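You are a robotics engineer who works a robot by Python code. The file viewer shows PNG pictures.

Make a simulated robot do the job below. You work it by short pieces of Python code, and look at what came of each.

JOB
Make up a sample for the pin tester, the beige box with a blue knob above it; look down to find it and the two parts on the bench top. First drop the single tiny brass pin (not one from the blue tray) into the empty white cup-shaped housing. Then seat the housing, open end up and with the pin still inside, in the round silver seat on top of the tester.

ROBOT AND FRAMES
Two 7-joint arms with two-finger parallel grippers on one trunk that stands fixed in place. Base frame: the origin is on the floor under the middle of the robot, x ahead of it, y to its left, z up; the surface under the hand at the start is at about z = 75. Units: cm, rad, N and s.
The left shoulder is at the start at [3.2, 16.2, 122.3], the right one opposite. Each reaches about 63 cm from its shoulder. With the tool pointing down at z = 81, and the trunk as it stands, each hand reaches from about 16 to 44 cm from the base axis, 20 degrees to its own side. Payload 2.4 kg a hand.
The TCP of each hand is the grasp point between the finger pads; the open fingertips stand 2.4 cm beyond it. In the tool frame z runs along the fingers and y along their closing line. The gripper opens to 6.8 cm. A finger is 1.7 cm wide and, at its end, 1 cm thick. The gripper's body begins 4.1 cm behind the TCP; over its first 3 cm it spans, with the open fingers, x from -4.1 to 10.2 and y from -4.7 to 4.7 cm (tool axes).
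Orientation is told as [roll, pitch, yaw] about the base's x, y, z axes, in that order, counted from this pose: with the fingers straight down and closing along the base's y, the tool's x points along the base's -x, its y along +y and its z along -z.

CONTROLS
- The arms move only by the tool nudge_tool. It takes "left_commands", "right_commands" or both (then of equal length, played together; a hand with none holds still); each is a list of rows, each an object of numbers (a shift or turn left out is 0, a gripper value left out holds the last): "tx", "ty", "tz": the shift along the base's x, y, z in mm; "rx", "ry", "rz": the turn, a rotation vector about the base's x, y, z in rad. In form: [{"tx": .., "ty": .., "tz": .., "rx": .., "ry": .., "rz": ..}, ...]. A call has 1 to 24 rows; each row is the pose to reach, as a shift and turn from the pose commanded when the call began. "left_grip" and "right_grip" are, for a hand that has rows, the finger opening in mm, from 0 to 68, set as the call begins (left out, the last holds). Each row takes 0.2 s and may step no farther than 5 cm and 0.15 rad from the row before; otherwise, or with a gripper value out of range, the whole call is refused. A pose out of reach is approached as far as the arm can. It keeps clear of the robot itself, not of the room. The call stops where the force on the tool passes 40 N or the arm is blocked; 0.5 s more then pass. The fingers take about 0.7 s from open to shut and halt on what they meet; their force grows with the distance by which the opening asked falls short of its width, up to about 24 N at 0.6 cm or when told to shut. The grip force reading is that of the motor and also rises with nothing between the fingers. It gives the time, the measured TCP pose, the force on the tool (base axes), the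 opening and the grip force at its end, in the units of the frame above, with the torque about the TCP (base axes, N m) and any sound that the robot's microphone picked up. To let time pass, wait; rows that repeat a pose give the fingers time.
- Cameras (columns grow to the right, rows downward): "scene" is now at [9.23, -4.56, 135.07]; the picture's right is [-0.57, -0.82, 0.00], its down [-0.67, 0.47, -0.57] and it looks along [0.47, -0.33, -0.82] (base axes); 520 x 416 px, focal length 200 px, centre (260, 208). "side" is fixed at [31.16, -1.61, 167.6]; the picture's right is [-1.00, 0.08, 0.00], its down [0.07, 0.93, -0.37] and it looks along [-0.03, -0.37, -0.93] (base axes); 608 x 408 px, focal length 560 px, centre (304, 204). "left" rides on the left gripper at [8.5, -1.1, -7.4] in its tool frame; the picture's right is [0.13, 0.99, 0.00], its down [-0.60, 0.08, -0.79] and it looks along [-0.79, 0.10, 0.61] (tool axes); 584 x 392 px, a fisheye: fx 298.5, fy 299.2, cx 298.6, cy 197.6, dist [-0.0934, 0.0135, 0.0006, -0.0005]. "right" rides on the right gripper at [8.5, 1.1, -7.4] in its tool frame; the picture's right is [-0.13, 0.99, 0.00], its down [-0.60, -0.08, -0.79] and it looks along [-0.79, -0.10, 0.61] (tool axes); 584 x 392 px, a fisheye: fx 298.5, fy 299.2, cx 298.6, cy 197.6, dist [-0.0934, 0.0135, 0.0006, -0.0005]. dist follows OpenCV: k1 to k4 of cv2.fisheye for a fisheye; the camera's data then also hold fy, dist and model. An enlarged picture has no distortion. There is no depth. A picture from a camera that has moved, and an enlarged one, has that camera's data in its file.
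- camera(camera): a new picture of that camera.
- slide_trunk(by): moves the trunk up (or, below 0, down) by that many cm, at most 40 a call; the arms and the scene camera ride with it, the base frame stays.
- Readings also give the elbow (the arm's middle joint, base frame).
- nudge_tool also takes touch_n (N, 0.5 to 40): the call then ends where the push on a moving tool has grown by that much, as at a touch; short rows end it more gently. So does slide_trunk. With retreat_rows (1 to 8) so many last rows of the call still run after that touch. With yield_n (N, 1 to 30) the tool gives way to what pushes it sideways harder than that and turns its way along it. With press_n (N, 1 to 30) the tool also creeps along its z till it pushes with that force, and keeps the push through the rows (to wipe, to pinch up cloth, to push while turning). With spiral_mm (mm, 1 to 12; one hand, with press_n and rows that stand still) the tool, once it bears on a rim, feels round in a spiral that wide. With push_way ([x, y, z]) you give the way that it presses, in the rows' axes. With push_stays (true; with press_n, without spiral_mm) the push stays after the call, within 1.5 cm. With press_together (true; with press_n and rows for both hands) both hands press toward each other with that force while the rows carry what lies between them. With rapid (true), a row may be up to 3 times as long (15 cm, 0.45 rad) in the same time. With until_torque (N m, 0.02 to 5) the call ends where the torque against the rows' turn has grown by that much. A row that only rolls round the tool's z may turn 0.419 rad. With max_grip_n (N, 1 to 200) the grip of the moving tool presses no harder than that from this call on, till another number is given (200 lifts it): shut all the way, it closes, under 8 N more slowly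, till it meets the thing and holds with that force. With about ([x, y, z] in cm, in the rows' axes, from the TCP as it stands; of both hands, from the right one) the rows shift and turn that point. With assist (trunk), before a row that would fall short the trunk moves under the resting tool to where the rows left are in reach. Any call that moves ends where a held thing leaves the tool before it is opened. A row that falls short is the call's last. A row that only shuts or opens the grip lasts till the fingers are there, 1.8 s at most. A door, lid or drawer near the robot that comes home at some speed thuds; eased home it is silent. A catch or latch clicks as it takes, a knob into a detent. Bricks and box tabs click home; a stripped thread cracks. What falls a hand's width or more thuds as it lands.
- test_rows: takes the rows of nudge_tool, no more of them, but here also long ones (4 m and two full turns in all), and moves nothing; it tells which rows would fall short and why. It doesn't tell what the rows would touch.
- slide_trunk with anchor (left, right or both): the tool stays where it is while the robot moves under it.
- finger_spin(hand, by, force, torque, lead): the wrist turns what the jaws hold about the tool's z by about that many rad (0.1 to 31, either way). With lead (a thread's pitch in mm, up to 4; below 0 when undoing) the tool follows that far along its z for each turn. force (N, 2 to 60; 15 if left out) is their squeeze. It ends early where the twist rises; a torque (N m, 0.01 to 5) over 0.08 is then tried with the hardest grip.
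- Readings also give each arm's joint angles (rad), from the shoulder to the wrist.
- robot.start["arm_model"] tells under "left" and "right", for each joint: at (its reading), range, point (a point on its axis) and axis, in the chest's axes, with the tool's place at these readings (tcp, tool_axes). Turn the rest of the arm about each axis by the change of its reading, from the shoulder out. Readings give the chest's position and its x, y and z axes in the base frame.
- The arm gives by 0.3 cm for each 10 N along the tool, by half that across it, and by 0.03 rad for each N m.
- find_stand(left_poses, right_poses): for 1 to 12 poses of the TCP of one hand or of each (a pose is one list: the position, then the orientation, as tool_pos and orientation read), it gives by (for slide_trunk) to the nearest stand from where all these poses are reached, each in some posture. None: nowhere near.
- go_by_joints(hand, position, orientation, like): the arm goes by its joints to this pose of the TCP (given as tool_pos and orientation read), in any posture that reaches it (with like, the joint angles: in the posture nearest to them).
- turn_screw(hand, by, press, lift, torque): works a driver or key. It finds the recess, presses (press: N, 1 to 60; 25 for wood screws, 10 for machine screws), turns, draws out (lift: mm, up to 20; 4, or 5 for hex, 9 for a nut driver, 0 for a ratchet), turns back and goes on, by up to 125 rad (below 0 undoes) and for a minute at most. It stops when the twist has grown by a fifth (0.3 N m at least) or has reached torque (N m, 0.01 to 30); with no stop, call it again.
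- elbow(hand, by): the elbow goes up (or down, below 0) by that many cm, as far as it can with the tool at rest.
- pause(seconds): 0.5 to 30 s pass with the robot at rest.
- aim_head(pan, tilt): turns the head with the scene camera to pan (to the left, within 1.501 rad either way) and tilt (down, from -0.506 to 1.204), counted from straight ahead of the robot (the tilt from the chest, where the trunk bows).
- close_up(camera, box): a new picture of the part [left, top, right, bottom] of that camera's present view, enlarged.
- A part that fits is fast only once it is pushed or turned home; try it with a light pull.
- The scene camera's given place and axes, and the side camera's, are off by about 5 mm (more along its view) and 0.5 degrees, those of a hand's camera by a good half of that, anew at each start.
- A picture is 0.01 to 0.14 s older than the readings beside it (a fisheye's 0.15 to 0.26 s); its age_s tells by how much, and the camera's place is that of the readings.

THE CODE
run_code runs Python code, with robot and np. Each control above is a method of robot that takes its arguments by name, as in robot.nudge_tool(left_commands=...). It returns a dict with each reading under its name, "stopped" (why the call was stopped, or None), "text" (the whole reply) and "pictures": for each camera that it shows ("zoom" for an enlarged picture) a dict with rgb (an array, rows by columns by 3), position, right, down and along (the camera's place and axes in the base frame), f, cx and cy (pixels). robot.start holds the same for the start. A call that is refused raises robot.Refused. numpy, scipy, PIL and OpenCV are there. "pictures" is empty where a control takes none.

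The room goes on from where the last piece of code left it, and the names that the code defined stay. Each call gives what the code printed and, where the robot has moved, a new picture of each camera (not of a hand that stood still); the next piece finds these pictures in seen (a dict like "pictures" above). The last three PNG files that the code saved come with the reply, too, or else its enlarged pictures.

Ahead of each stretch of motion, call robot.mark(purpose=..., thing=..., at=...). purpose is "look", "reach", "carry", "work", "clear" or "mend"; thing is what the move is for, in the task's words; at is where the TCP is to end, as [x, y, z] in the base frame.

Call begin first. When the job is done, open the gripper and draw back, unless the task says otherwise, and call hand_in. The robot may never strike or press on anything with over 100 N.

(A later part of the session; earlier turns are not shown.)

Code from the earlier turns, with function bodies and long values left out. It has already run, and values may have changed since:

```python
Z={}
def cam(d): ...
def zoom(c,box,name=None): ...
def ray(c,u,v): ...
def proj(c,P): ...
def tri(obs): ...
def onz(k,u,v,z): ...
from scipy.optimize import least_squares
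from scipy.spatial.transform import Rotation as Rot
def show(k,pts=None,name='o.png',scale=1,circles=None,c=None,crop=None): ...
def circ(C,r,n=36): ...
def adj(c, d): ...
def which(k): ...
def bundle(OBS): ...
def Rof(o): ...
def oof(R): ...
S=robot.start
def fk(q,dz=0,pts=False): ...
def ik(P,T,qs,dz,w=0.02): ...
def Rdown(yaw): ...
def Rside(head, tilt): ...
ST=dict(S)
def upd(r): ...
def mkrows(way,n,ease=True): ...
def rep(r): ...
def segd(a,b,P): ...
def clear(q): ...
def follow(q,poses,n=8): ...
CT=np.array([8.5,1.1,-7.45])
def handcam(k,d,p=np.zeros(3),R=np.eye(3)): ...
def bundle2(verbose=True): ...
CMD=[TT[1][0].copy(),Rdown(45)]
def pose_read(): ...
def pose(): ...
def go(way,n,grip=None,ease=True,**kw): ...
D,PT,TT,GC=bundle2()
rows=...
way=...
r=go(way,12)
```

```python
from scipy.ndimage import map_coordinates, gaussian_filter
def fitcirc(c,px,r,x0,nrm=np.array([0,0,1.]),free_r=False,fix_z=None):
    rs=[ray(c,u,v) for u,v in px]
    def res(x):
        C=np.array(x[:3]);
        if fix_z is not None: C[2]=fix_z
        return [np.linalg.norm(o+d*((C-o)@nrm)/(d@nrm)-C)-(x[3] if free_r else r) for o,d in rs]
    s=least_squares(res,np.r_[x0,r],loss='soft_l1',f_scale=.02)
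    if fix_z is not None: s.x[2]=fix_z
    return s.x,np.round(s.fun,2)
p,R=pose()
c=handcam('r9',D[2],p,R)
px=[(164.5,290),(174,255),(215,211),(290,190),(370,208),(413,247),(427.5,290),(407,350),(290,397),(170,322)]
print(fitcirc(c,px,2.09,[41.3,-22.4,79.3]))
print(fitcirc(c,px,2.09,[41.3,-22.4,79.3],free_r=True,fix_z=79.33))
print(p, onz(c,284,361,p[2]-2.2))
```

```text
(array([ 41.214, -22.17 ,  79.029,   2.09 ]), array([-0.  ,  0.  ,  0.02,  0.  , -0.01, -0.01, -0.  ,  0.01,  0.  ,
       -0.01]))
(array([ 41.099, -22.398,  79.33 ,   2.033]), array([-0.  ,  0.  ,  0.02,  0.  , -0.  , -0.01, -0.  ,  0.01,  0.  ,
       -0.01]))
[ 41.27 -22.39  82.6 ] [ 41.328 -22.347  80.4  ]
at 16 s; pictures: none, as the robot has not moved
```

```python
r=go([([41.15,-22.32,81.85],Rdown(70))],3)
robot.mark(purpose='clear',thing='tiny brass pin',at=[41.15,-22.32,81.85])
r=upd(robot.nudge_tool(right_commands=[dict(tz=0)],right_grip=18));rep(r);print(r['text'][-300:])
zoom('right',[235,55,365,185],'r10')
zoom('scene',[240,168,272,200],'c11')
zoom('side',[210,272,262,315],'s5')
```

```text
stopped None | pos [41.2, -22.37, 81.94] ori [0.001, 0.0, 1.222] F [-0.5, 0.3, 0.1] w 1.03 gf 9.7 q [1.342, 0.897, -1.279, 1.571, 1.342, -1.567, -0.581] elbow [21.22, -33.53, 99.62]
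stopped None | pos [41.18, -22.25, 82.03] ori [0.001, -0.001, 1.222] F [-0.8, -0.3, 0.3] w 1.87 gf 0.1 q [1.344, 0.895, -1.279, 1.566, 1.344, -1.567, -0.585] elbow [21.43, -33.38, 99.23]
ight_elbow: [21.43, -33.38, 99.23]
right joints allow a turn about the tool's z of: [3.665, -2.443]
trunk travel left (down, up): [-26.3, 58.7]
chest position: [3.97, -0.15, 105.03]
chest axes: [[0.9897, 0.0002, -0.1431], [0.0, 1.0, 0.0017], [0.1431, -0.0017, 0.9897]]
head pan, tilt: [-0.611, 0.962]
at 18 s; pictures: scene, right, side, 057_zoom.png, 058_zoom.png, 059_zoom.png
```

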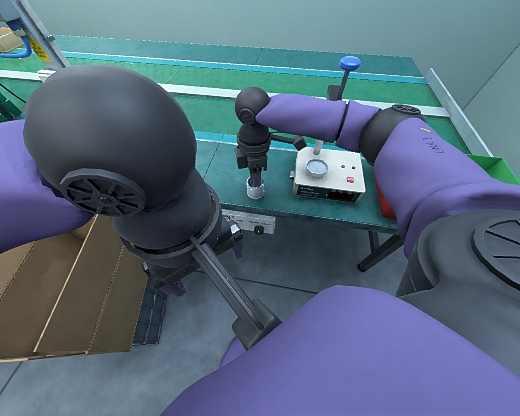

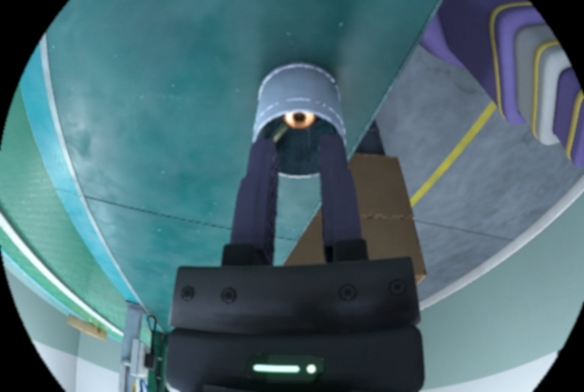

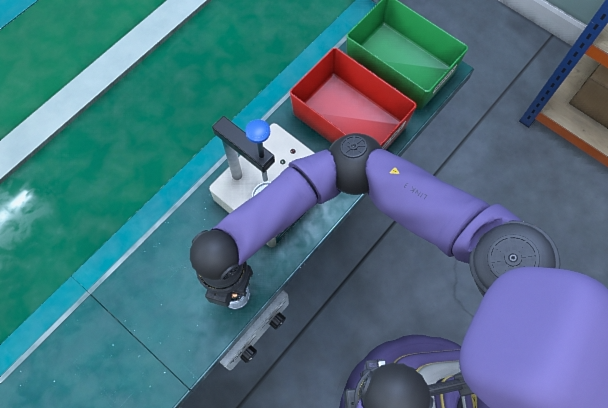

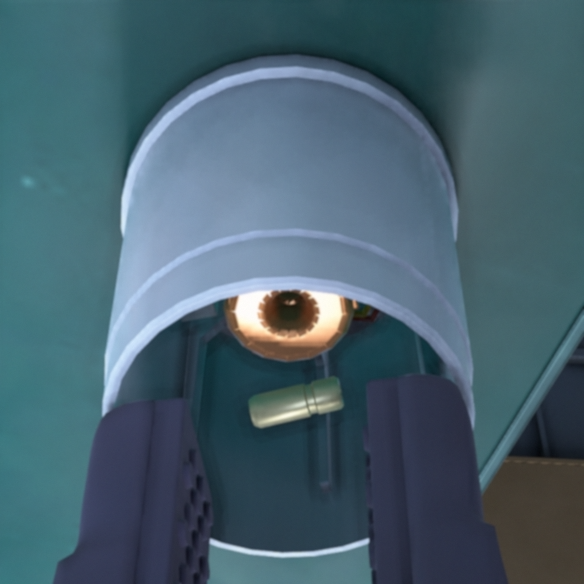

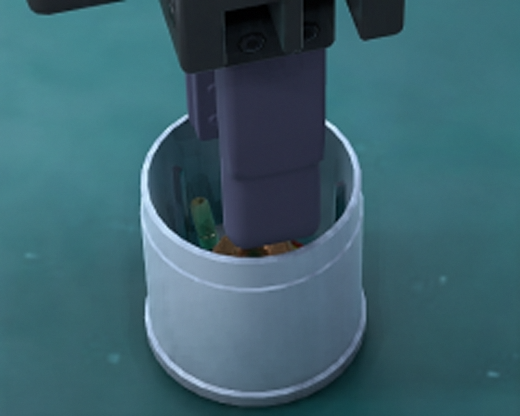

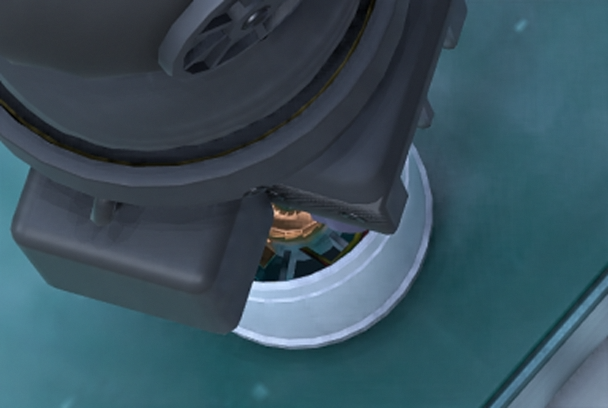

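```python
zoom('right',[245,75,355,185],'r11')
zoom('scene',[240,168,272,200],'c12')
print(cam(Z['r11']))
H=np.array([41.2,-22.35,75.0]);SEAT=np.array([34.69,-36.73,81.47])
def tcp_for(base,head,tilt,h=2.9,dl=0.9):
    R=Rside(head,tilt);return np.array(base)+[0,0,h]-R[:,2]*dl,R
q=np.array(ST['right_joint angles'])
for hd,hd2 in [(-45,-45),(-35,-35),(-45,-25)]:
    print(hd,hd2)
    g,Rg=tcp_for(H,hd,66)
    follow(q,[([40.5,-21.5,84.5],Rside(-85,15)),(g-Rg[:,2]*4+[0,0,2.5],Rside(hd,60)),(g,Rg),(g+[0,0,8],Rg),tcp_for(SEAT+[0,0,1.5],hd2,66),tcp_for(SEAT,hd2,66),(tcp_for(SEAT,hd2,66)[0]-Rside(hd2,66)[:,2]*7,Rside(hd2,66))])
```

```text
{'position': array([ 37.19, -30.02,  89.32]), 'right': array([-0.887,  0.463,  0.003]), 'down': array([0.283, 0.537, 0.795]), 'along': array([ 0.366,  0.705, -0.607]), 'f': 1431.9, 'cx': 284.3, 'cy': 644.1, 'age_s': 0.245}
-45 -45
[ 40.5 -21.5  84.5] [ 1.46  0.82 -1.4   1.66  1.21 -1.75 -0.85] err 0.0 clear 3.6 5.0 elbow [ 23.3 -31.7 100.8]
[ 38.  -19.2  82.4] [ 1.47  0.69 -1.94  2.1   0.36 -1.97 -0.85] err 0.0 clear 5.6 7.4 elbow [ 24.7 -29.4  99.1]
[ 40.6 -21.8  78.3] [ 1.39  0.65 -2.04  1.85  0.2  -1.82 -0.81] err 0.0 clear 7.4 7.7 elbow [ 24.5 -28.8  97.3]
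[ 40.6 -21.8  86.3] [ 1.58  0.76 -1.96  2.09  0.32 -1.94 -0.95] err 0.0 clear 7.0 7.0 elbow [ 24.2 -30.8 101.5]
[ 34.1 -36.1  86.2] [ 1.66  1.48 -2.13  2.31 -0.   -1.52 -1.12] err 0.0 clear 7.3 11.2 elbow [  9.8 -39.7 103.2]
[ 34.1 -36.1  84.7] [ 1.62  1.44 -2.15  2.27 -0.04 -1.52 -1.06] err 0.0 clear 11.2 11.2 elbow [ 10.6 -39.5 102.9]
[ 29.6 -31.6  87.6] [ 0.   -0.29  0.42  2.49 -0.46 -1.07 -2.98] err 1.89 clear 11.7 16.9 elbow [  4.6 -10.3  81.5]
-35 -35
[ 40.5 -21.5  84.5] [ 1.46  0.82 -1.4   1.66  1.21 -1.75 -0.85] err 0.0 clear 3.6 5.0 elbow [ 23.3 -31.7 100.8]
[ 37.5 -19.8  82.4] [ 1.45  0.82 -1.97  2.22  0.19 -1.86 -0.97] err 0.0 clear 5.6 7.6 elbow [ 22.8 -31.9  99.2]
[ 40.5 -21.9  78.3] [ 1.37  0.76 -2.05  1.95  0.02 -1.71 -0.91] err 0.0 clear 7.6 7.7 elbow [ 22.9 -30.9  97.3]
[ 40.5 -21.9  86.3] [ 1.56  0.88 -1.96  2.2   0.17 -1.81 -1.07] err 0.0 clear 7.4 7.6 elbow [ 22.3 -32.9 101.3]
[ 34.  -36.3  86.2] [ 1.6   1.62 -2.08  2.33 -0.12 -1.27 -1.21] err 0.0 clear 7.8 11.5 elbow [  6.5 -40.1 103.4]
[ 34.  -36.3  84.7] [ 1.57  1.58 -2.12  2.29 -0.17 -1.28 -1.14] err 0.0 clear 11.6 11.8 elbow [  7.4 -40.  103.2]
[ 28.8 -32.6  87.6] [-0.06  1.66 -0.63  2.49 -0.28 -1.48 -1.02] err 2.62 clear 12.5 15.6 elbow [  7.7 -40.  105. ]
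-45 -25
[ 40.5 -21.5  84.5] [ 1.46  0.82 -1.4   1.66  1.21 -1.75 -0.85] err 0.0 clear 3.6 5.0 elbow [ 23.3 -31.7 100.8]
[ 38.  -19.2  82.4] [ 1.47  0.69 -1.94  2.1   0.36 -1.97 -0.85] err 0.0 clear 5.6 7.4 elbow [ 24.7 -29.4  99.1]
[ 40.6 -21.8  78.3] [ 1.39  0.65 -2.04  1.85  0.2  -1.82 -0.81] err 0.0 clear 7.4 7.7 elbow [ 24.5 -28.8  97.3]
[ 40.6 -21.8  86.3] [ 1.58  0.76 -1.96  2.09  0.32 -1.94 -0.95] err 0.0 clear 7.0 7.0 elbow [ 24.2 -30.8 101.5]
[ 33.9 -36.4  86.2] [ 1.66  1.75 -2.14  2.31 -0.21 -0.99 -1.29] err 0.0 clear 7.5 11.3 elbow [  3.4 -40.  103.5]
[ 33.9 -36.4  84.7] [ 1.64  1.7  -2.19  2.27 -0.29 -1.   -1.21] err 0.0 clear 11.4 11.7 elbow [  4.4 -40.1 103.4]
[ 28.1 -33.7  87.6] [-0.21  2.02 -0.78  2.49 -0.53 -1.3  -0.6 ] err 1.82 clear 12.3 16.3 elbow [ 10.2 -38.4 112.5]
at 18 s; pictures: 061_zoom.png, 062_zoom.png
```

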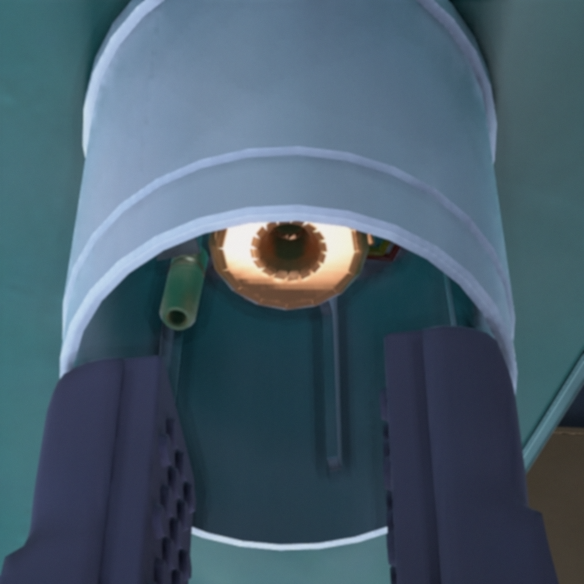

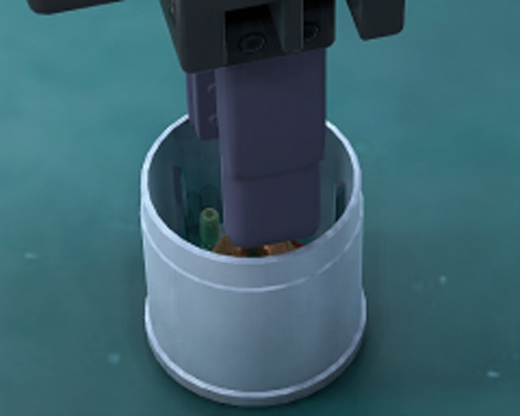

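```python
p,R=pose();c=handcam('r11',D[2],p,R)
px=[(67,362),(100,290),(180,232),(290,212),(400,232),(470,285),(511,362),(290,545),(200,533),(385,532)]
print(fitcirc(c,px,2.09,[41.3,-22.4,79.3]),fitcirc(c,px,2.09,[41.3,-22.4,79.3],free_r=True,fix_z=79.3)[0],p)
c=GC('s1');print('ctrl box',tri([(adj(S['pictures']['side'],D[0]),278,320),(adj(Z['g3'],D[1]),434,207)]))
def longrows(way):
    P0,T0=pose()
    return [dict(zip(['tx','ty','tz','rx','ry','rz'],map(float,np.r_[(np.array(P)-P0)*10,Rot.from_matrix(T@T0.T).as_rotvec()]))) for P,T in way]
LT=np.array([[22.57,-3.12+y,z] for y in(-4.4,4.4) for z in (92.4,95,99)])
for hd,hd2,tl in [(-35,-45,70),(-35,-35,70),(-35,-55,70)]:
    print(hd,hd2,tl)
    g,Rg=tcp_for(H,hd,tl,2.7);s_,Rs=tcp_for(SEAT,hd2,tl,2.7)
    hh=np.array([np.cos(np.radians(hd2)),np.sin(np.radians(hd2)),0])
    W=[([41.0,-22.1,84],Rside(-90,12)),(g+[-.6,.4,4.2],Rside(hd-4,tl-8)),(g,Rg),(g+[0,0,7],Rg),(s_+[0,0,1.6],Rs),(s_,Rs),(s_-hh*4.5+[0,0,.8],Rs),(s_+[-1,10,2],Rs)]
    follow(np.array(ST['right_joint angles']),W)
    print([round(np.linalg.norm(LT-(P-T[:,2]*16.7),axis=1).min(),1) for P,T in W])
    print(robot.test_rows(right_commands=longrows(W))['text'])
```

```text
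(array([ 41.162, -22.197,  79.214,   2.09 ]), array([-0.  , -0.  ,  0.01, -0.01,  0.01, -0.02,  0.  , -0.03,  0.  ,
        0.02])) [ 41.126 -22.267  79.3     2.072] [ 41.15 -22.32  81.85]
ctrl box (array([ 34.819, -19.01 ,  67.013]), [0.02, 0.02])
-35 -45 70
[ 41.  -22.1  84. ] [ 1.45  0.82 -1.37  1.6   1.24 -1.72 -0.83] err 0.0 clear 3.6 4.4 elbow [ 23.1 -31.9 100.6]
[ 39.9 -21.5  82.2] [ 1.46  0.81 -1.95  2.09  0.2  -1.8  -0.98] err 0.0 clear 5.0 7.4 elbow [ 23.  -31.7  99.3]
[ 40.5 -21.9  78. ] [ 1.34  0.73 -2.07  1.91 -0.04 -1.75 -0.87] err 0.0 clear 7.4 7.9 elbow [ 23.1 -30.3  96.7]
[ 40.5 -21.9  85. ] [ 1.51  0.84 -2.01  2.15  0.06 -1.84 -1.02] err 0.0 clear 7.4 7.5 elbow [ 22.7 -32.3 100.3]
[ 34.1 -36.1  86.1] [ 1.58  1.45 -2.11  2.3  -0.1  -1.57 -1.07] err 0.0 clear 7.7 11.5 elbow [ 10.4 -39.6 102.9]
[ 34.1 -36.1  84.5] [ 1.54  1.41 -2.14  2.25 -0.13 -1.57 -1.01] err 0.0 clear 11.5 11.5 elbow [ 11.2 -39.3 102.4]
[ 30.9 -33.   85.3] [ 1.5   1.39 -2.16  2.44 -0.17 -1.78 -0.99] err 0.0 clear 11.9 13.9 elbow [ 11.5 -39.2 102.1]
[ 33.1 -26.1  86.5] [ 0.48  0.99 -0.92  2.44 -0.4  -1.99 -1.55] err 0.0 clear 10.8 15.0 elbow [ 12.  -34.9  91.3]
[np.float64(21.6), np.float64(7.9), np.float64(11.4), np.float64(7.6), np.float64(17.5), np.float64(17.7), np.float64(14.7), np.float64(7.5)]
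every row is in reach
-35 -35 70
[ 41.  -22.1  84. ] [ 1.45  0.82 -1.37  1.6   1.24 -1.72 -0.83] err 0.0 clear 3.6 4.4 elbow [ 23.1 -31.9 100.6]
[ 39.9 -21.5  82.2] [ 1.46  0.81 -1.95  2.09  0.2  -1.8  -0.98] err 0.0 clear 5.0 7.4 elbow [ 23.  -31.7  99.3]
[ 40.5 -21.9  78. ] [ 1.34  0.73 -2.07  1.91 -0.04 -1.75 -0.87] err 0.0 clear 7.4 7.9 elbow [ 23.1 -30.3  96.7]
[ 40.5 -21.9  85. ] [ 1.51  0.84 -2.01  2.15  0.06 -1.84 -1.02] err 0.0 clear 7.4 7.5 elbow [ 22.7 -32.3 100.3]
[ 34.  -36.2  86.1] [ 1.59  1.59 -2.14  2.32 -0.24 -1.32 -1.13] err 0.0 clear 7.7 12.2 elbow [  7.1 -40.  103.2]
[ 34.  -36.2  84.5] [ 1.55  1.54 -2.18  2.27 -0.28 -1.33 -1.06] err 0.0 clear 12.2 12.4 elbow [  8.1 -39.9 102.9]
[ 30.3 -33.7  85.3] [ 1.51  1.59 -2.22  2.46 -0.37 -1.49 -1.07] err 0.0 clear 12.9 16.2 elbow [  6.8 -40.  103. ]
[ 33.  -26.2  86.5] [ 0.05  0.91 -0.48  2.49 -0.5  -1.65 -1.77] err 0.29 clear 15.6 18.8 elbow [  6.4 -34.3  89.2]
[np.float64(21.6), np.float64(7.9), np.float64(11.4), np.float64(7.6), np.float64(19.8), np.float64(19.9), np.float64(17.9), np.float64(10.0)]
every row is in reach
-35 -55 70
[ 41.  -22.1  84. ] [ 1.45  0.82 -1.37  1.6   1.24 -1.72 -0.83] err 0.0 clear 3.6 4.4 elbow [ 23.1 -31.9 100.6]
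[ 39.9 -21.5  82.2] [ 1.46  0.81 -1.95  2.09  0.2  -1.8  -0.98] err 0.0 clear 5.0 7.4 elbow [ 23.  -31.7  99.3]
[ 40.5 -21.9  78. ] [ 1.34  0.73 -2.07  1.91 -0.04 -1.75 -0.87] err 0.0 clear 7.4 7.9 elbow [ 23.1 -30.3  96.7]
[ 40.5 -21.9  85. ] [ 1.51  0.84 -2.01  2.15  0.06 -1.84 -1.02] err 0.0 clear 7.4 7.5 elbow [ 22.7 -32.3 100.3]
[ 34.2 -36.   86.1] [ 1.56  1.32 -2.05  2.24  0.05 -1.77 -0.99] err 0.0 clear 7.6 10.2 elbow [ 13.3 -38.7 102.4]
[ 34.2 -36.   84.5] [ 1.51  1.29 -2.07  2.2   0.03 -1.76 -0.94] err 0.0 clear 10.1 10.1 elbow [ 14.  -38.4 101.9]
[ 31.6 -32.4  85.3] [ 1.48  1.22 -2.07  2.36  0.04 -1.98 -0.89] err 0.0 clear 10.3 10.7 elbow [ 15.2 -37.8 101.3]
[ 33.2 -26.   86.5] [ 1.97  0.65 -2.55  2.33  0.67 -1.99 -0.34] err 0.63 clear 6.9 7.0 elbow [ 25.4 -29.3 107.9]
[np.float64(21.6), np.float64(7.9), np.float64(11.4), np.float64(7.6), np.float64(15.9), np.float64(16.0), np.float64(12.1), np.float64(5.9)]
right hand would fall short: row 8 (row 8: the arm would meet the robot's body; short by 3.4 cm and 0.0 rad; another posture of the arm reaches the last pose; with assist the robot looks for a place from which the rows are in reach)
at 18 s; pictures: scene, side
```

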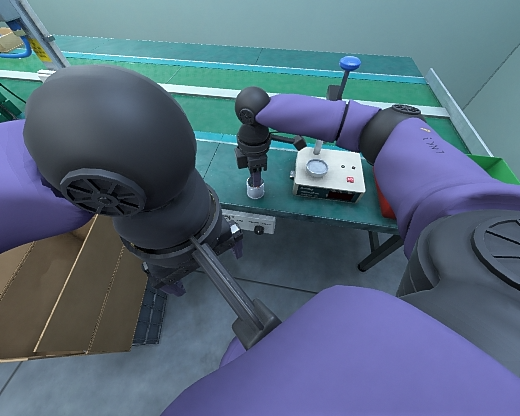

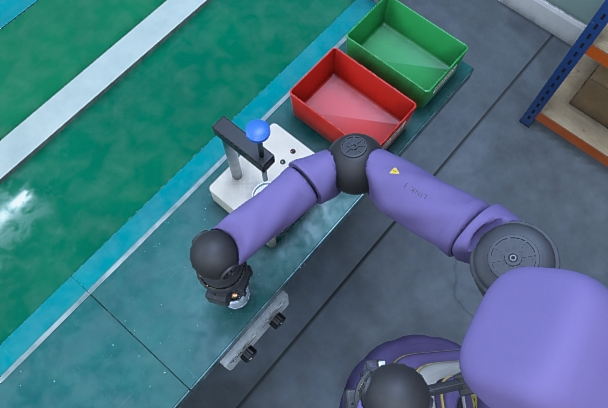

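```python
H=np.array([41.18,-22.28,74.95])
g,Rg=tcp_for(H,-32,70,2.75)
robot.mark(purpose='reach',thing='white cup-shaped housing',at=g.round(2).tolist())
way=[([41.15,-22.3,83.6],Rside(-107,3)),([40.7,-22.0,83.7],Rside(-72,32)),(g+[-.35,.2,3.2],Rg)]
rows=mkrows(way,19)
print(robot.test_rows(right_commands=rows)['text'])
print(np.round([[r[k] for k in r] for r in rows],2))
rv=Rot.from_rotvec([[0,0,0]]+[[r['rx'],r['ry'],r['rz']] for r in rows]);print((rv[1:]*rv[:-1].inv()).magnitude().max())
assert (rv[1:]*rv[:-1].inv()).magnitude().max()<0.15
r=go(way,19,grip=64,max_grip_n=200)
zoom('right',[195,30,405,240],'r12')
zoom('side',[195,255,285,330],'s6')
```

```text
every row is in reach
[[  0.     0.13  14.7   -0.03   0.01   0.04]
 [ -0.03   0.33  17.64  -0.08   0.02   0.08]
 [ -0.19   0.59  17.87  -0.13   0.02   0.14]
 [ -0.56   0.92  18.07  -0.19   0.02   0.21]
 [ -1.12   1.3   18.24  -0.25   0.02   0.29]
 [ -1.85   1.72  18.37  -0.32   0.01   0.38]
 [ -2.71   2.18  18.45  -0.4    0.01   0.47]
 [ -3.59   2.66  18.49  -0.48   0.01   0.55]
 [ -4.41   3.14  18.5   -0.56   0.01   0.64]
 [ -5.13   3.61  18.07  -0.64   0.     0.71]
 [ -5.86   4.07  16.62  -0.72  -0.03   0.79]
 [ -6.58   4.53  14.33  -0.81  -0.07   0.86]
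 [ -7.27   4.97  11.43  -0.89  -0.12   0.92]
 [ -7.94   5.38   8.15  -0.96  -0.18   0.98]
 [ -8.56   5.77   4.73  -1.03  -0.23   1.04]
 [ -9.13   6.12   1.39  -1.1   -0.29   1.08]
 [ -9.63   6.43  -1.69  -1.15  -0.35   1.12]
 [-10.05   6.68  -4.34  -1.2   -0.39   1.15]
 [-10.37   6.88  -6.42  -1.24  -0.43   1.18]]
0.11730835690525485
stopped None | pos [40.17, -21.65, 81.33] ori [-0.016, 1.215, 2.573] F [0.0, 0.1, -0.6] w 6.43 gf 0.0 q [1.487, 0.799, -2.136, 2.098, -0.014, -1.78, -0.908] elbow [22.99, -31.67, 99.07]
at 23 s; pictures: scene, right, side, 069_zoom.png, 070_zoom.png
```

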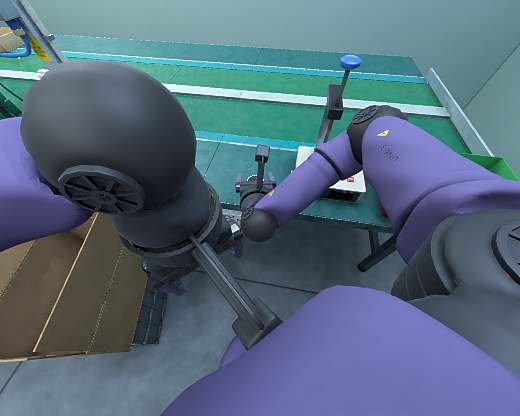

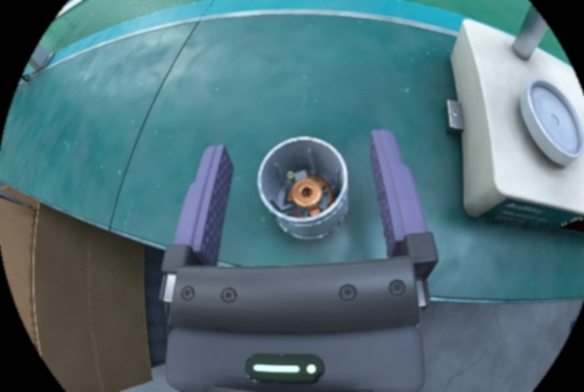

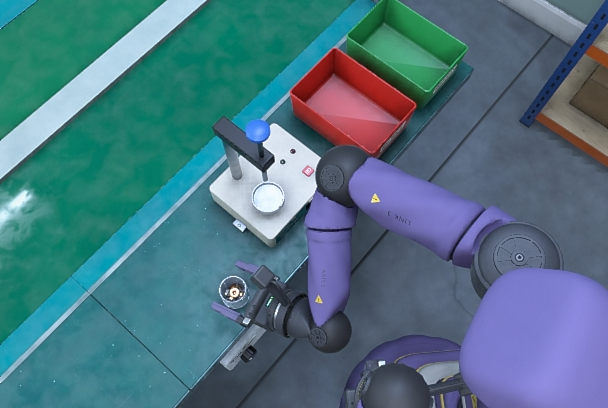

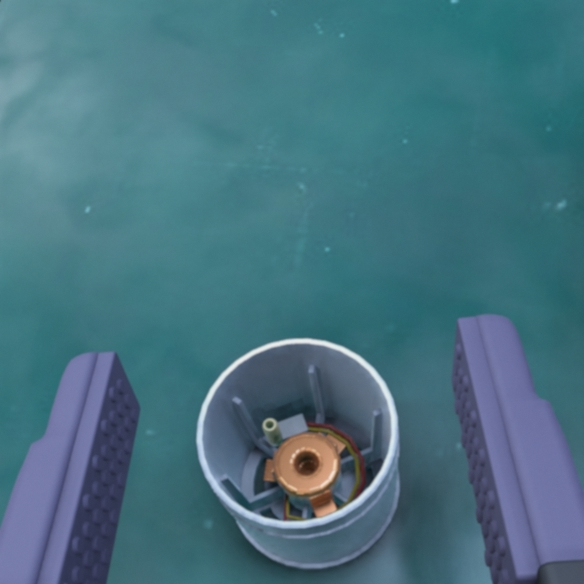

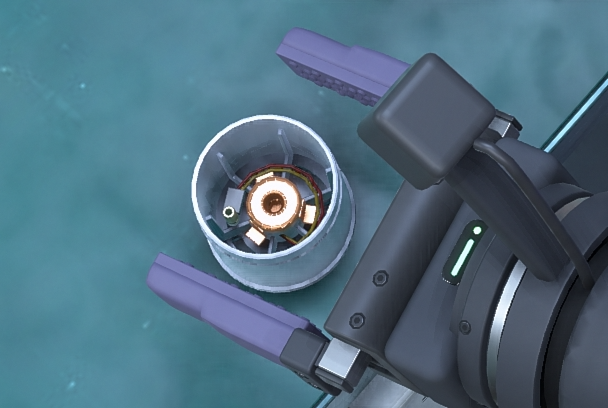

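```python
def ridge(k,c,C,r,n=72,w=0.12,nrm=np.array([0,0,1.]),mask=None):
    # brightest line near a projected circle
    im=gaussian_filter((Z[k] if isinstance(k,str) else k)['rgb'].astype(float).mean(2),0.7);out=[]
    e1=np.cross(nrm,[0,1,0]);e1/=np.linalg.norm(e1);e2=np.cross(nrm,e1)
    for a in np.linspace(0,2*np.pi,n,endpoint=False):
        d=e1*np.cos(a)+e2*np.sin(a);ts=np.linspace(-w,w,41)
        uv=proj(c,np.array(C)+np.outer(r+ts,d))
        if uv.min()<2 or uv[:,0].max()>im.shape[1]-3 or uv[:,1].max()>im.shape[0]-3: continue
        v=map_coordinates(im,[uv[:,1],uv[:,0]],order=1);th=v.max()-0.4*(v.max()-max(v[0],v[-1]))
        if v.max()-max(v[0],v[-1])<12: continue
        ww=np.clip(v-th,0,None);out.append(tuple((uv*ww[:,None]).sum(0)/ww.sum()))
    return out
p,R=pose();c=handcam('r12',D[2],p,R)
x,e=fitcirc(c,[(200,437),(300,341),(396,430),(298,527),(230,370),(372,372)],2.09,[41.2,-22.3,79.3]);print(x,e)
px=ridge('r12',c,x[:3],2.09,w=.2);x,e=fitcirc(c,px,2.09,x[:3]);print(len(px),x,e.std())
print(fitcirc(c,px,2.09,x[:3],free_r=True,fix_z=79.3)[0])
cs=adj(Z['s6'],D[0]);xs,e=fitcirc(cs,[(194,188),(265,117),(338,183),(266,257)],2.09,[41.2,-22.3,79.3],free_r=True,fix_z=79.3);px=ridge('s6',cs,xs[:3],2.09,w=.25);print(fitcirc(cs,px,2.09,xs[:3],free_r=True,fix_z=79.3)[0])
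print('pin top',tri([(c,269.5,425),(cs,229,212)]),'hub',tri([(c,306,461),(cs,273,202)]))
print('cmd',p,'read',pose_read()[0],'cam',Z['r12']['position']-R@CT)
zoom('right',[500,65,584,180],'r13');zoom('side',[235,165,305,220],'s7')
zoom('right',[270,150,340,220],'r14')
```

```text
[ 41.213 -22.323  79.23    2.09 ] [-0.01  0.02  0.    0.01  0.   -0.02]
72 [ 41.31  -22.346  79.113   2.09 ] 0.005135133763148931
[ 41.237 -22.321  79.3     2.06 ]
[ 41.309 -22.363  79.3     2.073]
pin top (array([ 42.651, -22.195,  76.878]), [0.02, 0.02]) hub (array([ 41.319, -22.391,  76.873]), [0.03, 0.03])
cmd [ 40.113 -21.632  81.208] read [ 40.17 -21.65  81.33] cam [ 40.284 -21.836  81.355]
at 23 s; pictures: 072_zoom.png, 073_zoom.png, 074_zoom.png
```

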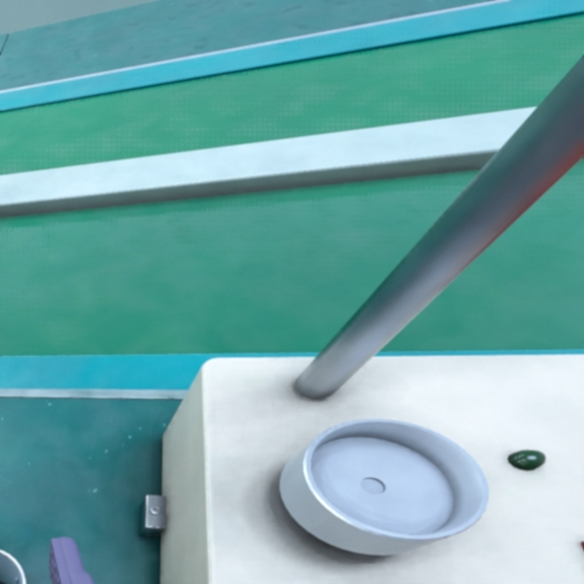

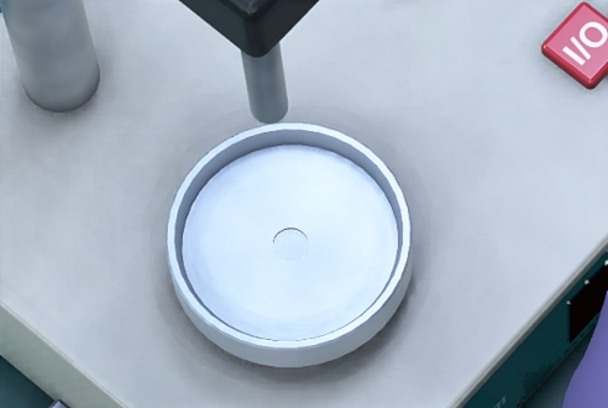

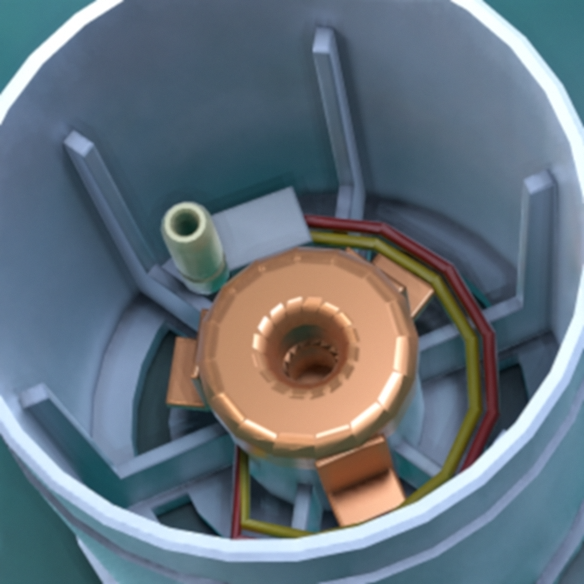

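```python
H=np.array([41.25,-22.33,74.95])
g,Rg=tcp_for(H,-32,70,2.75)
r=go([(g,Rg)],5,grip=56)
if not r['stopped']:
    r=upd(robot.nudge_tool(right_commands=[dict(tz=0)],right_grip=0,max_grip_n=12));rep(r)
zoom('right',[215,65,385,235],'r15')
zoom('side',[195,255,285,330],'s8')
zoom('left',[90,120,190,220],'l7')
```

```text
stopped None | pos [40.62, -21.97, 78.1] ori [-0.001, 1.214, 2.581] F [0.9, -1.1, -0.1] w 5.66 gf 0.1 q [1.4, 0.745, -2.145, 1.96, -0.049, -1.728, -0.853] elbow [23.19, -30.77, 97.67]
stopped None | pos [40.63, -21.97, 78.09] ori [-0.004, 1.22, 2.579] F [0.1, 0.1, 0.4] w 4.39 gf 11.5 q [1.398, 0.744, -2.147, 1.957, -0.054, -1.731, -0.852] elbow [23.19, -30.77, 97.67]
at 25 s; pictures: scene, right, side, 077_zoom.png, 078_zoom.png, 079_zoom.png
```

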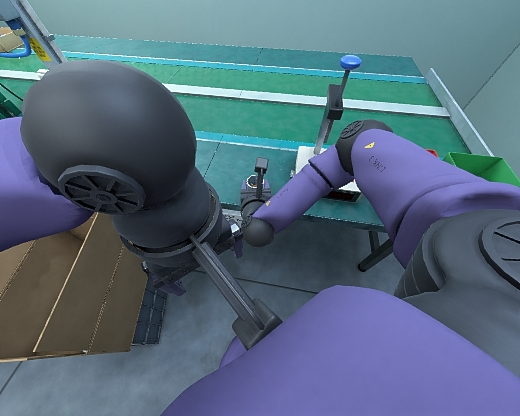

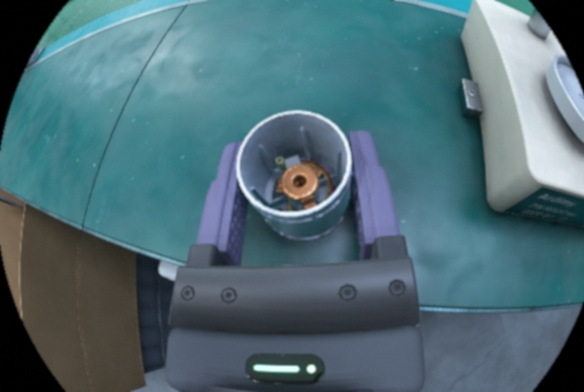

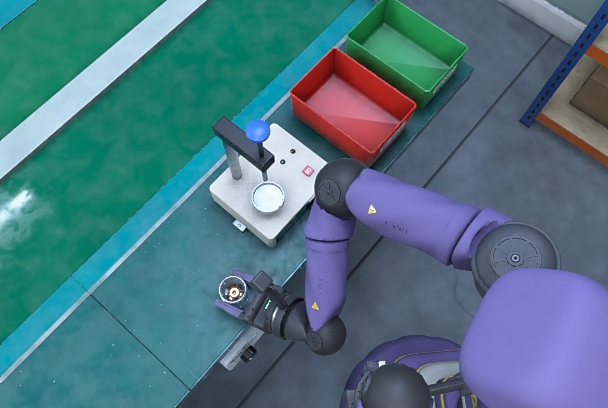

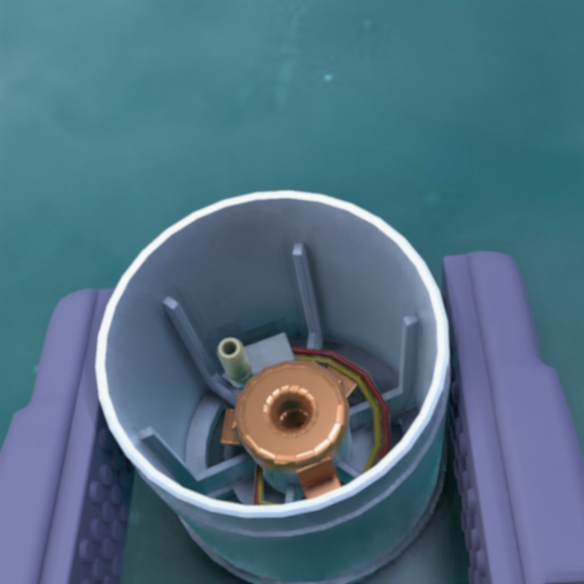

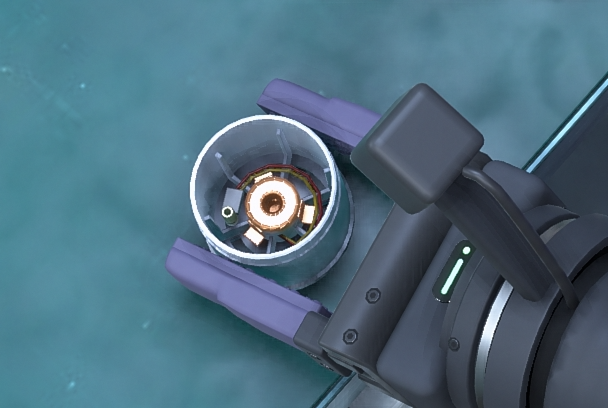

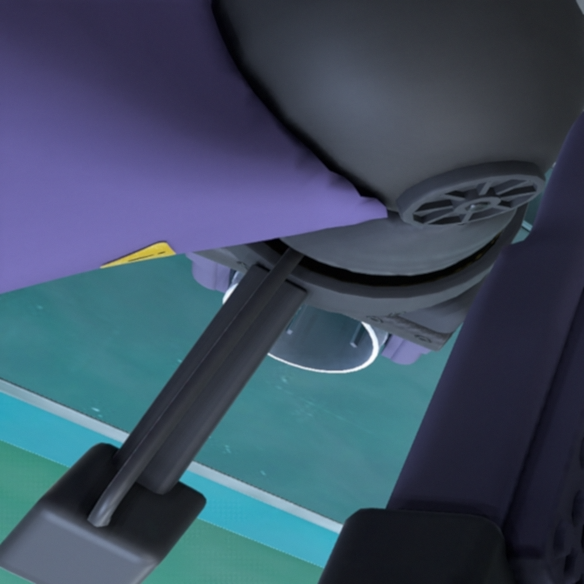

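```python
p,R=pose();c=handcam('r15',D[2],p,R)
x,e=fitcirc(c,[(102,365),(285,195),(443,345),(270,510),(160,250),(390,235)],2.07,[41.2,-22.3,79.3])
px=ridge('r15',c,x[:3],2.07,w=.2);x,e=fitcirc(c,px,2.07,x[:3]);print(len(px),x,e.std())
RIM_T=R.T@(x[:3]-p);UP_T=R.T@np.array([0,0,1.]);print(RIM_T,UP_T)
tf=lambda b,hd:tcp_for(b,hd,70,2.75)
robot.mark(purpose='carry',thing='white cup-shaped housing with the pin',at=tf(SEAT,-40)[0].round(2).tolist())
way=[tf([41.15,-22.55,78.5],-32),tf([39.7,-25.6,82.3],-34),tf([37.0,-31.4,83.05],-38)]
print(robot.test_rows(right_commands=mkrows(way,13))['text'])
r=go(way,13)
zoom('right',[215,65,385,235],'r16')
zoom('right',[330,75,460,215],'r17')
zoom('side',[215,170,305,245],'s9')
```

```text
72 [ 41.21  -22.269  79.299   2.07 ] 0.00513513376314893
[ 1.48  -0.03   0.291] [ 0.94  -0.    -0.342]
every row is in reach
stopped None | pos [36.48, -30.93, 86.05] ori [-0.006, 1.224, 2.474] F [0.3, -1.0, 0.3] w 4.39 gf 11.4 q [1.557, 1.271, -2.094, 2.325, -0.099, -1.662, -1.066] elbow [14.46, -38.26, 102.63]
at 28 s; pictures: scene, right, side, 083_zoom.png, 084_zoom.png, 085_zoom.png
```

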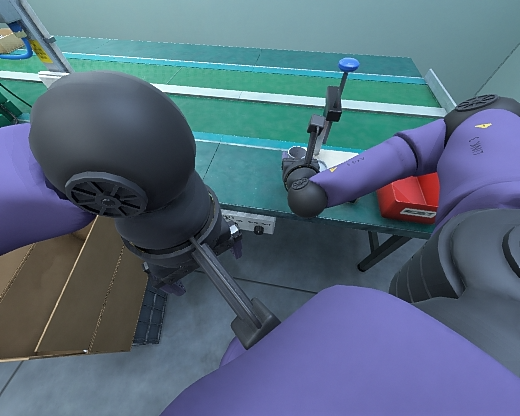

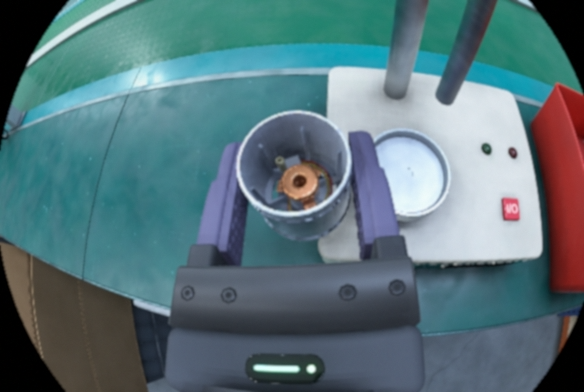

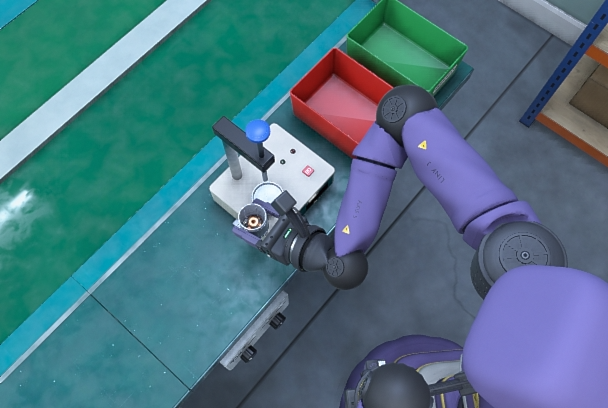

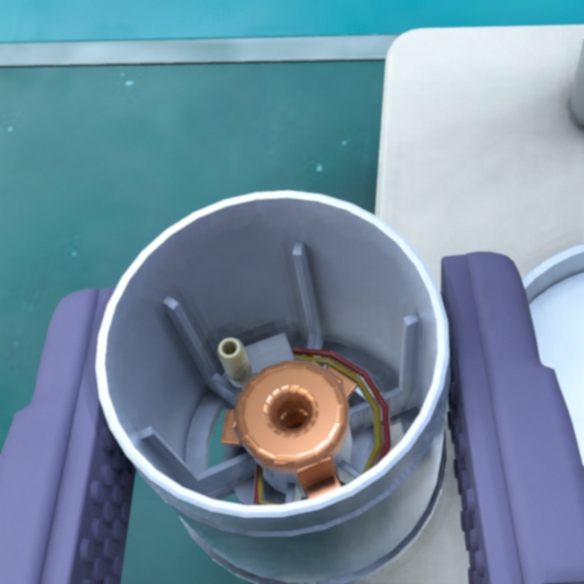

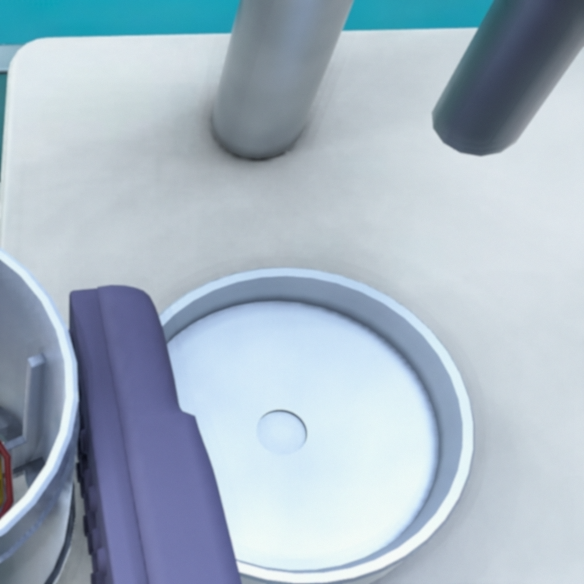

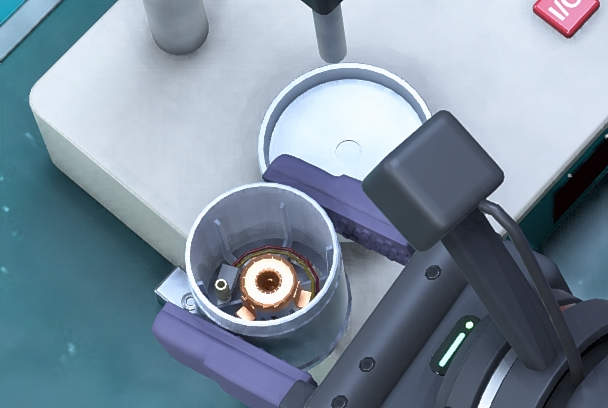

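```python
p,R=pose();c=handcam('r17',D[2],p,R)
x,e=fitcirc(c,[(175,311),(290,272),(400,309),(467,430),(425,533),(300,577)],2.63,[34.7,-36.7,81.9]);print(x,e)
px=ridge('r17',c,x[:3],2.63,w=.14);px=[q for q in px if q[0]>245 or (q[1]<320 and q[0]>170)]
x,e=fitcirc(c,px,2.63,x[:3]);print(len(px),x,e.std());xs_h=x.copy()
cs=adj(Z['s7'],D[0]);pxs=ridge('s7',cs,PT['seatrim'],2.63,w=.16);xs,e=fitcirc(cs,pxs,2.63,PT['seatrim'],free_r=True,fix_z=81.9);print('side seat',xs,e.std(),len(pxs))
print('hand seat with side radius',fitcirc(c,px,xs[3],x[:3])[0])
c9=adj(Z['s9'],D[0])
print('floor',tri([(c,282,432),(cs,290.5,244)]),'plunger',tri([(c,475,122),(cs,269,106)]))
c16=handcam('r16',D[2],p,R);ph=ridge('r16',c16,p+R@RIM_T,2.07,w=.2);xh,e=fitcirc(c16,ph,2.07,p+R@RIM_T);print('rim hand',xh,R.T@(xh[:3]-p))
x9,e=fitcirc(c9,[(189,255),(264,186),(339,250),(264,324)],2.07,xh[:3],free_r=True,fix_z=xh[2]);p9=ridge('s9',c9,x9[:3],2.07,w=.2);print('rim side',fitcirc(c9,p9,2.07,xh[:3],free_r=True,fix_z=xh[2])[0])
print('hub',tri([(c16,291,411),(c9,267,280)]))
print('cmd',p,'read',pose_read()[0],'cam',Z['r16']['position']-R@CT)
```

```text
[ 34.45  -36.94   81.771   2.63 ] [-0.01  0.01  0.   -0.02  0.01  0.  ]
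42 [ 34.459 -36.879  81.863   2.63 ] 0.0015245533898649638
side seat [ 34.712 -36.782  81.9     2.621] 0.004841229182759271 72
hand seat with side radius [ 34.452 -36.854  81.915   2.621]
floor (array([ 34.712, -37.616,  79.479]), [0.1, 0.1]) plunger (array([ 34.589, -36.9  ,  88.752]), [0.1, 0.1])
rim hand [ 36.971 -31.335  87.393   2.07 ] [ 1.476 -0.033  0.296]
rim side [ 37.078 -31.437  87.393   2.073]
hub (array([ 37.069, -31.435,  84.929]), [0.09, 0.09])
cmd [ 36.334 -30.879  86.108] read [ 36.48 -30.93  86.05] cam [ 36.433 -31.053  86.015]
at 28 s; pictures: none, as the robot has not moved
```

```python
p,R=pose()
r=go([(p+[-1.6,-3.5,-0.1],R),(p+[-2.44,-5.44,-0.65],R)],7)
zoom('right',[215,95,385,265],'r18')
zoom('side',[225,155,315,230],'s10')
zoom('left',[10,110,110,200],'l8')
```

```text
stopped None | pos [33.83, -36.42, 85.52] ori [-0.006, 1.222, 2.474] F [-0.1, 0.2, 0.4] w 4.39 gf 11.2 q [1.538, 1.543, -2.119, 2.316, -0.23, -1.412, -1.091] elbow [7.97, -40.21, 102.99]
at 30 s; pictures: scene, right, side, 088_zoom.png, 089_zoom.png, 090_zoom.png
```

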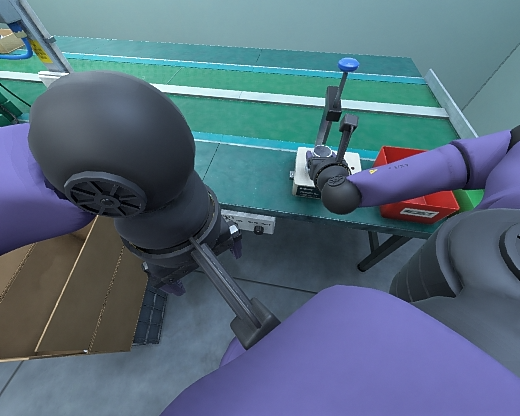

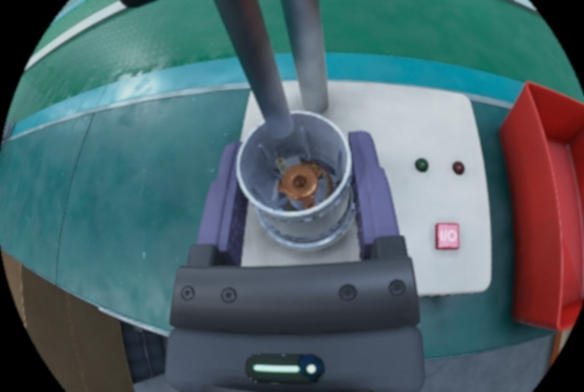

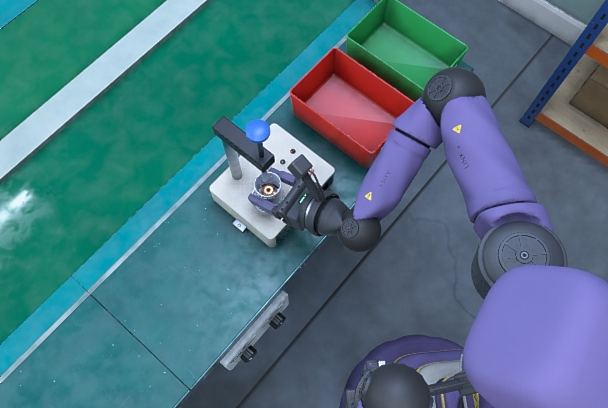

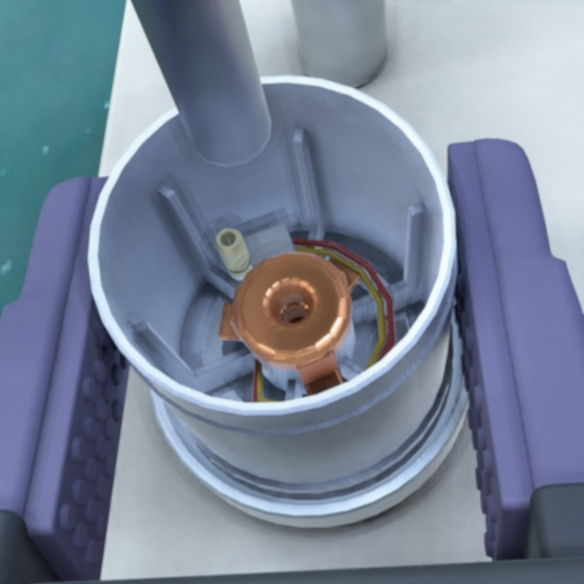

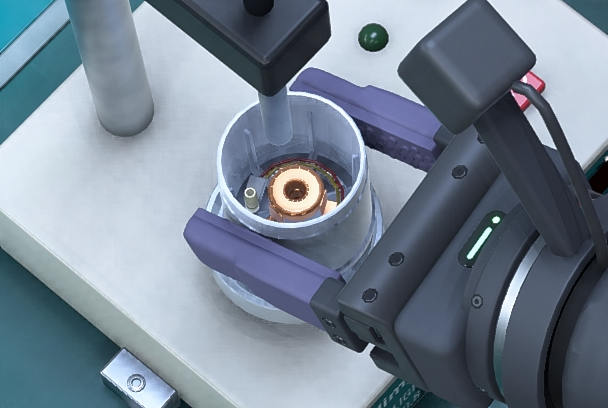

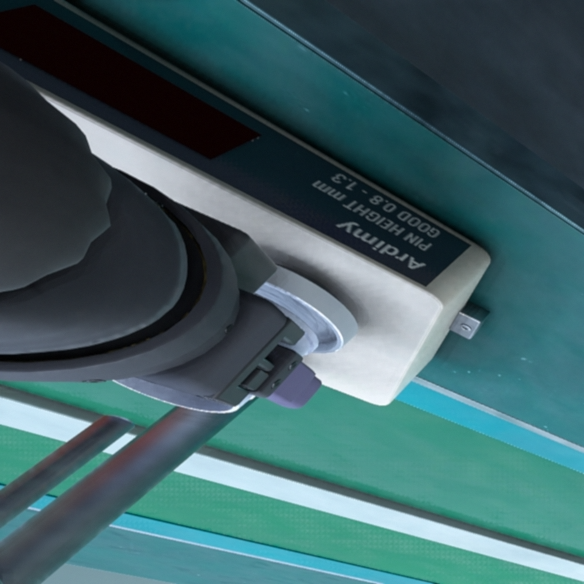

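```python
p,R=pose();c=handcam('r18',D[2],p,R)
rim=p+R@RIM_T
ph=ridge('r18',c,rim,2.07,w=.2);xh,e=fitcirc(c,ph,2.07,rim);print('rim hand',xh,R.T@(xh[:3]-p))
x,e=fitcirc(c,[(157,408),(195,466),(250,501),(305,512),(370,500),(430,456),(463,398)],2.621,[34.5,-36.8,81.9],fix_z=81.9);print('seat hand',x,e)
px=[q for q in ridge('r18',c,x[:3],2.621,n=144,w=.12) if q[1]>400 and 150<q[0]<466]
print(len(px),fitcirc(c,px,2.621,x[:3],fix_z=81.9)[0],fitcirc(c,px,2.621,x[:3])[0])
c10=adj(Z['s10'],D[0]);x9,e=fitcirc(c10,[(218,165),(292,94),(364,160),(292,231)],2.07,xh[:3],free_r=True,fix_z=xh[2]);p9=ridge('s10',c10,x9[:3],2.07,w=.2);print('rim side',fitcirc(c10,p9,2.07,xh[:3],free_r=True,fix_z=xh[2])[0],'seat side',xs)
base=xh[:3]-[0,0,4.33]
show('r18',np.vstack([circ(base+[0,0,.25],2.27,48),circ(x[:3],2.621,48)]),'o1.png',2,c=c)
```

```text
rim hand [ 34.528 -36.778  86.75    2.07 ] [ 1.481 -0.029  0.293]
seat hand [ 34.61  -36.82   81.9     2.621] [ 0.03 -0.01 -0.01  0.    0.01 -0.    0.  ]
52 [ 34.633 -36.823  81.9     2.621] [ 34.628 -36.823  81.927   2.621]
rim side [ 34.47  -36.897  86.75    2.074] seat side [ 34.712 -36.782  81.9     2.621]
at 30 s; pictures: o1.png
```

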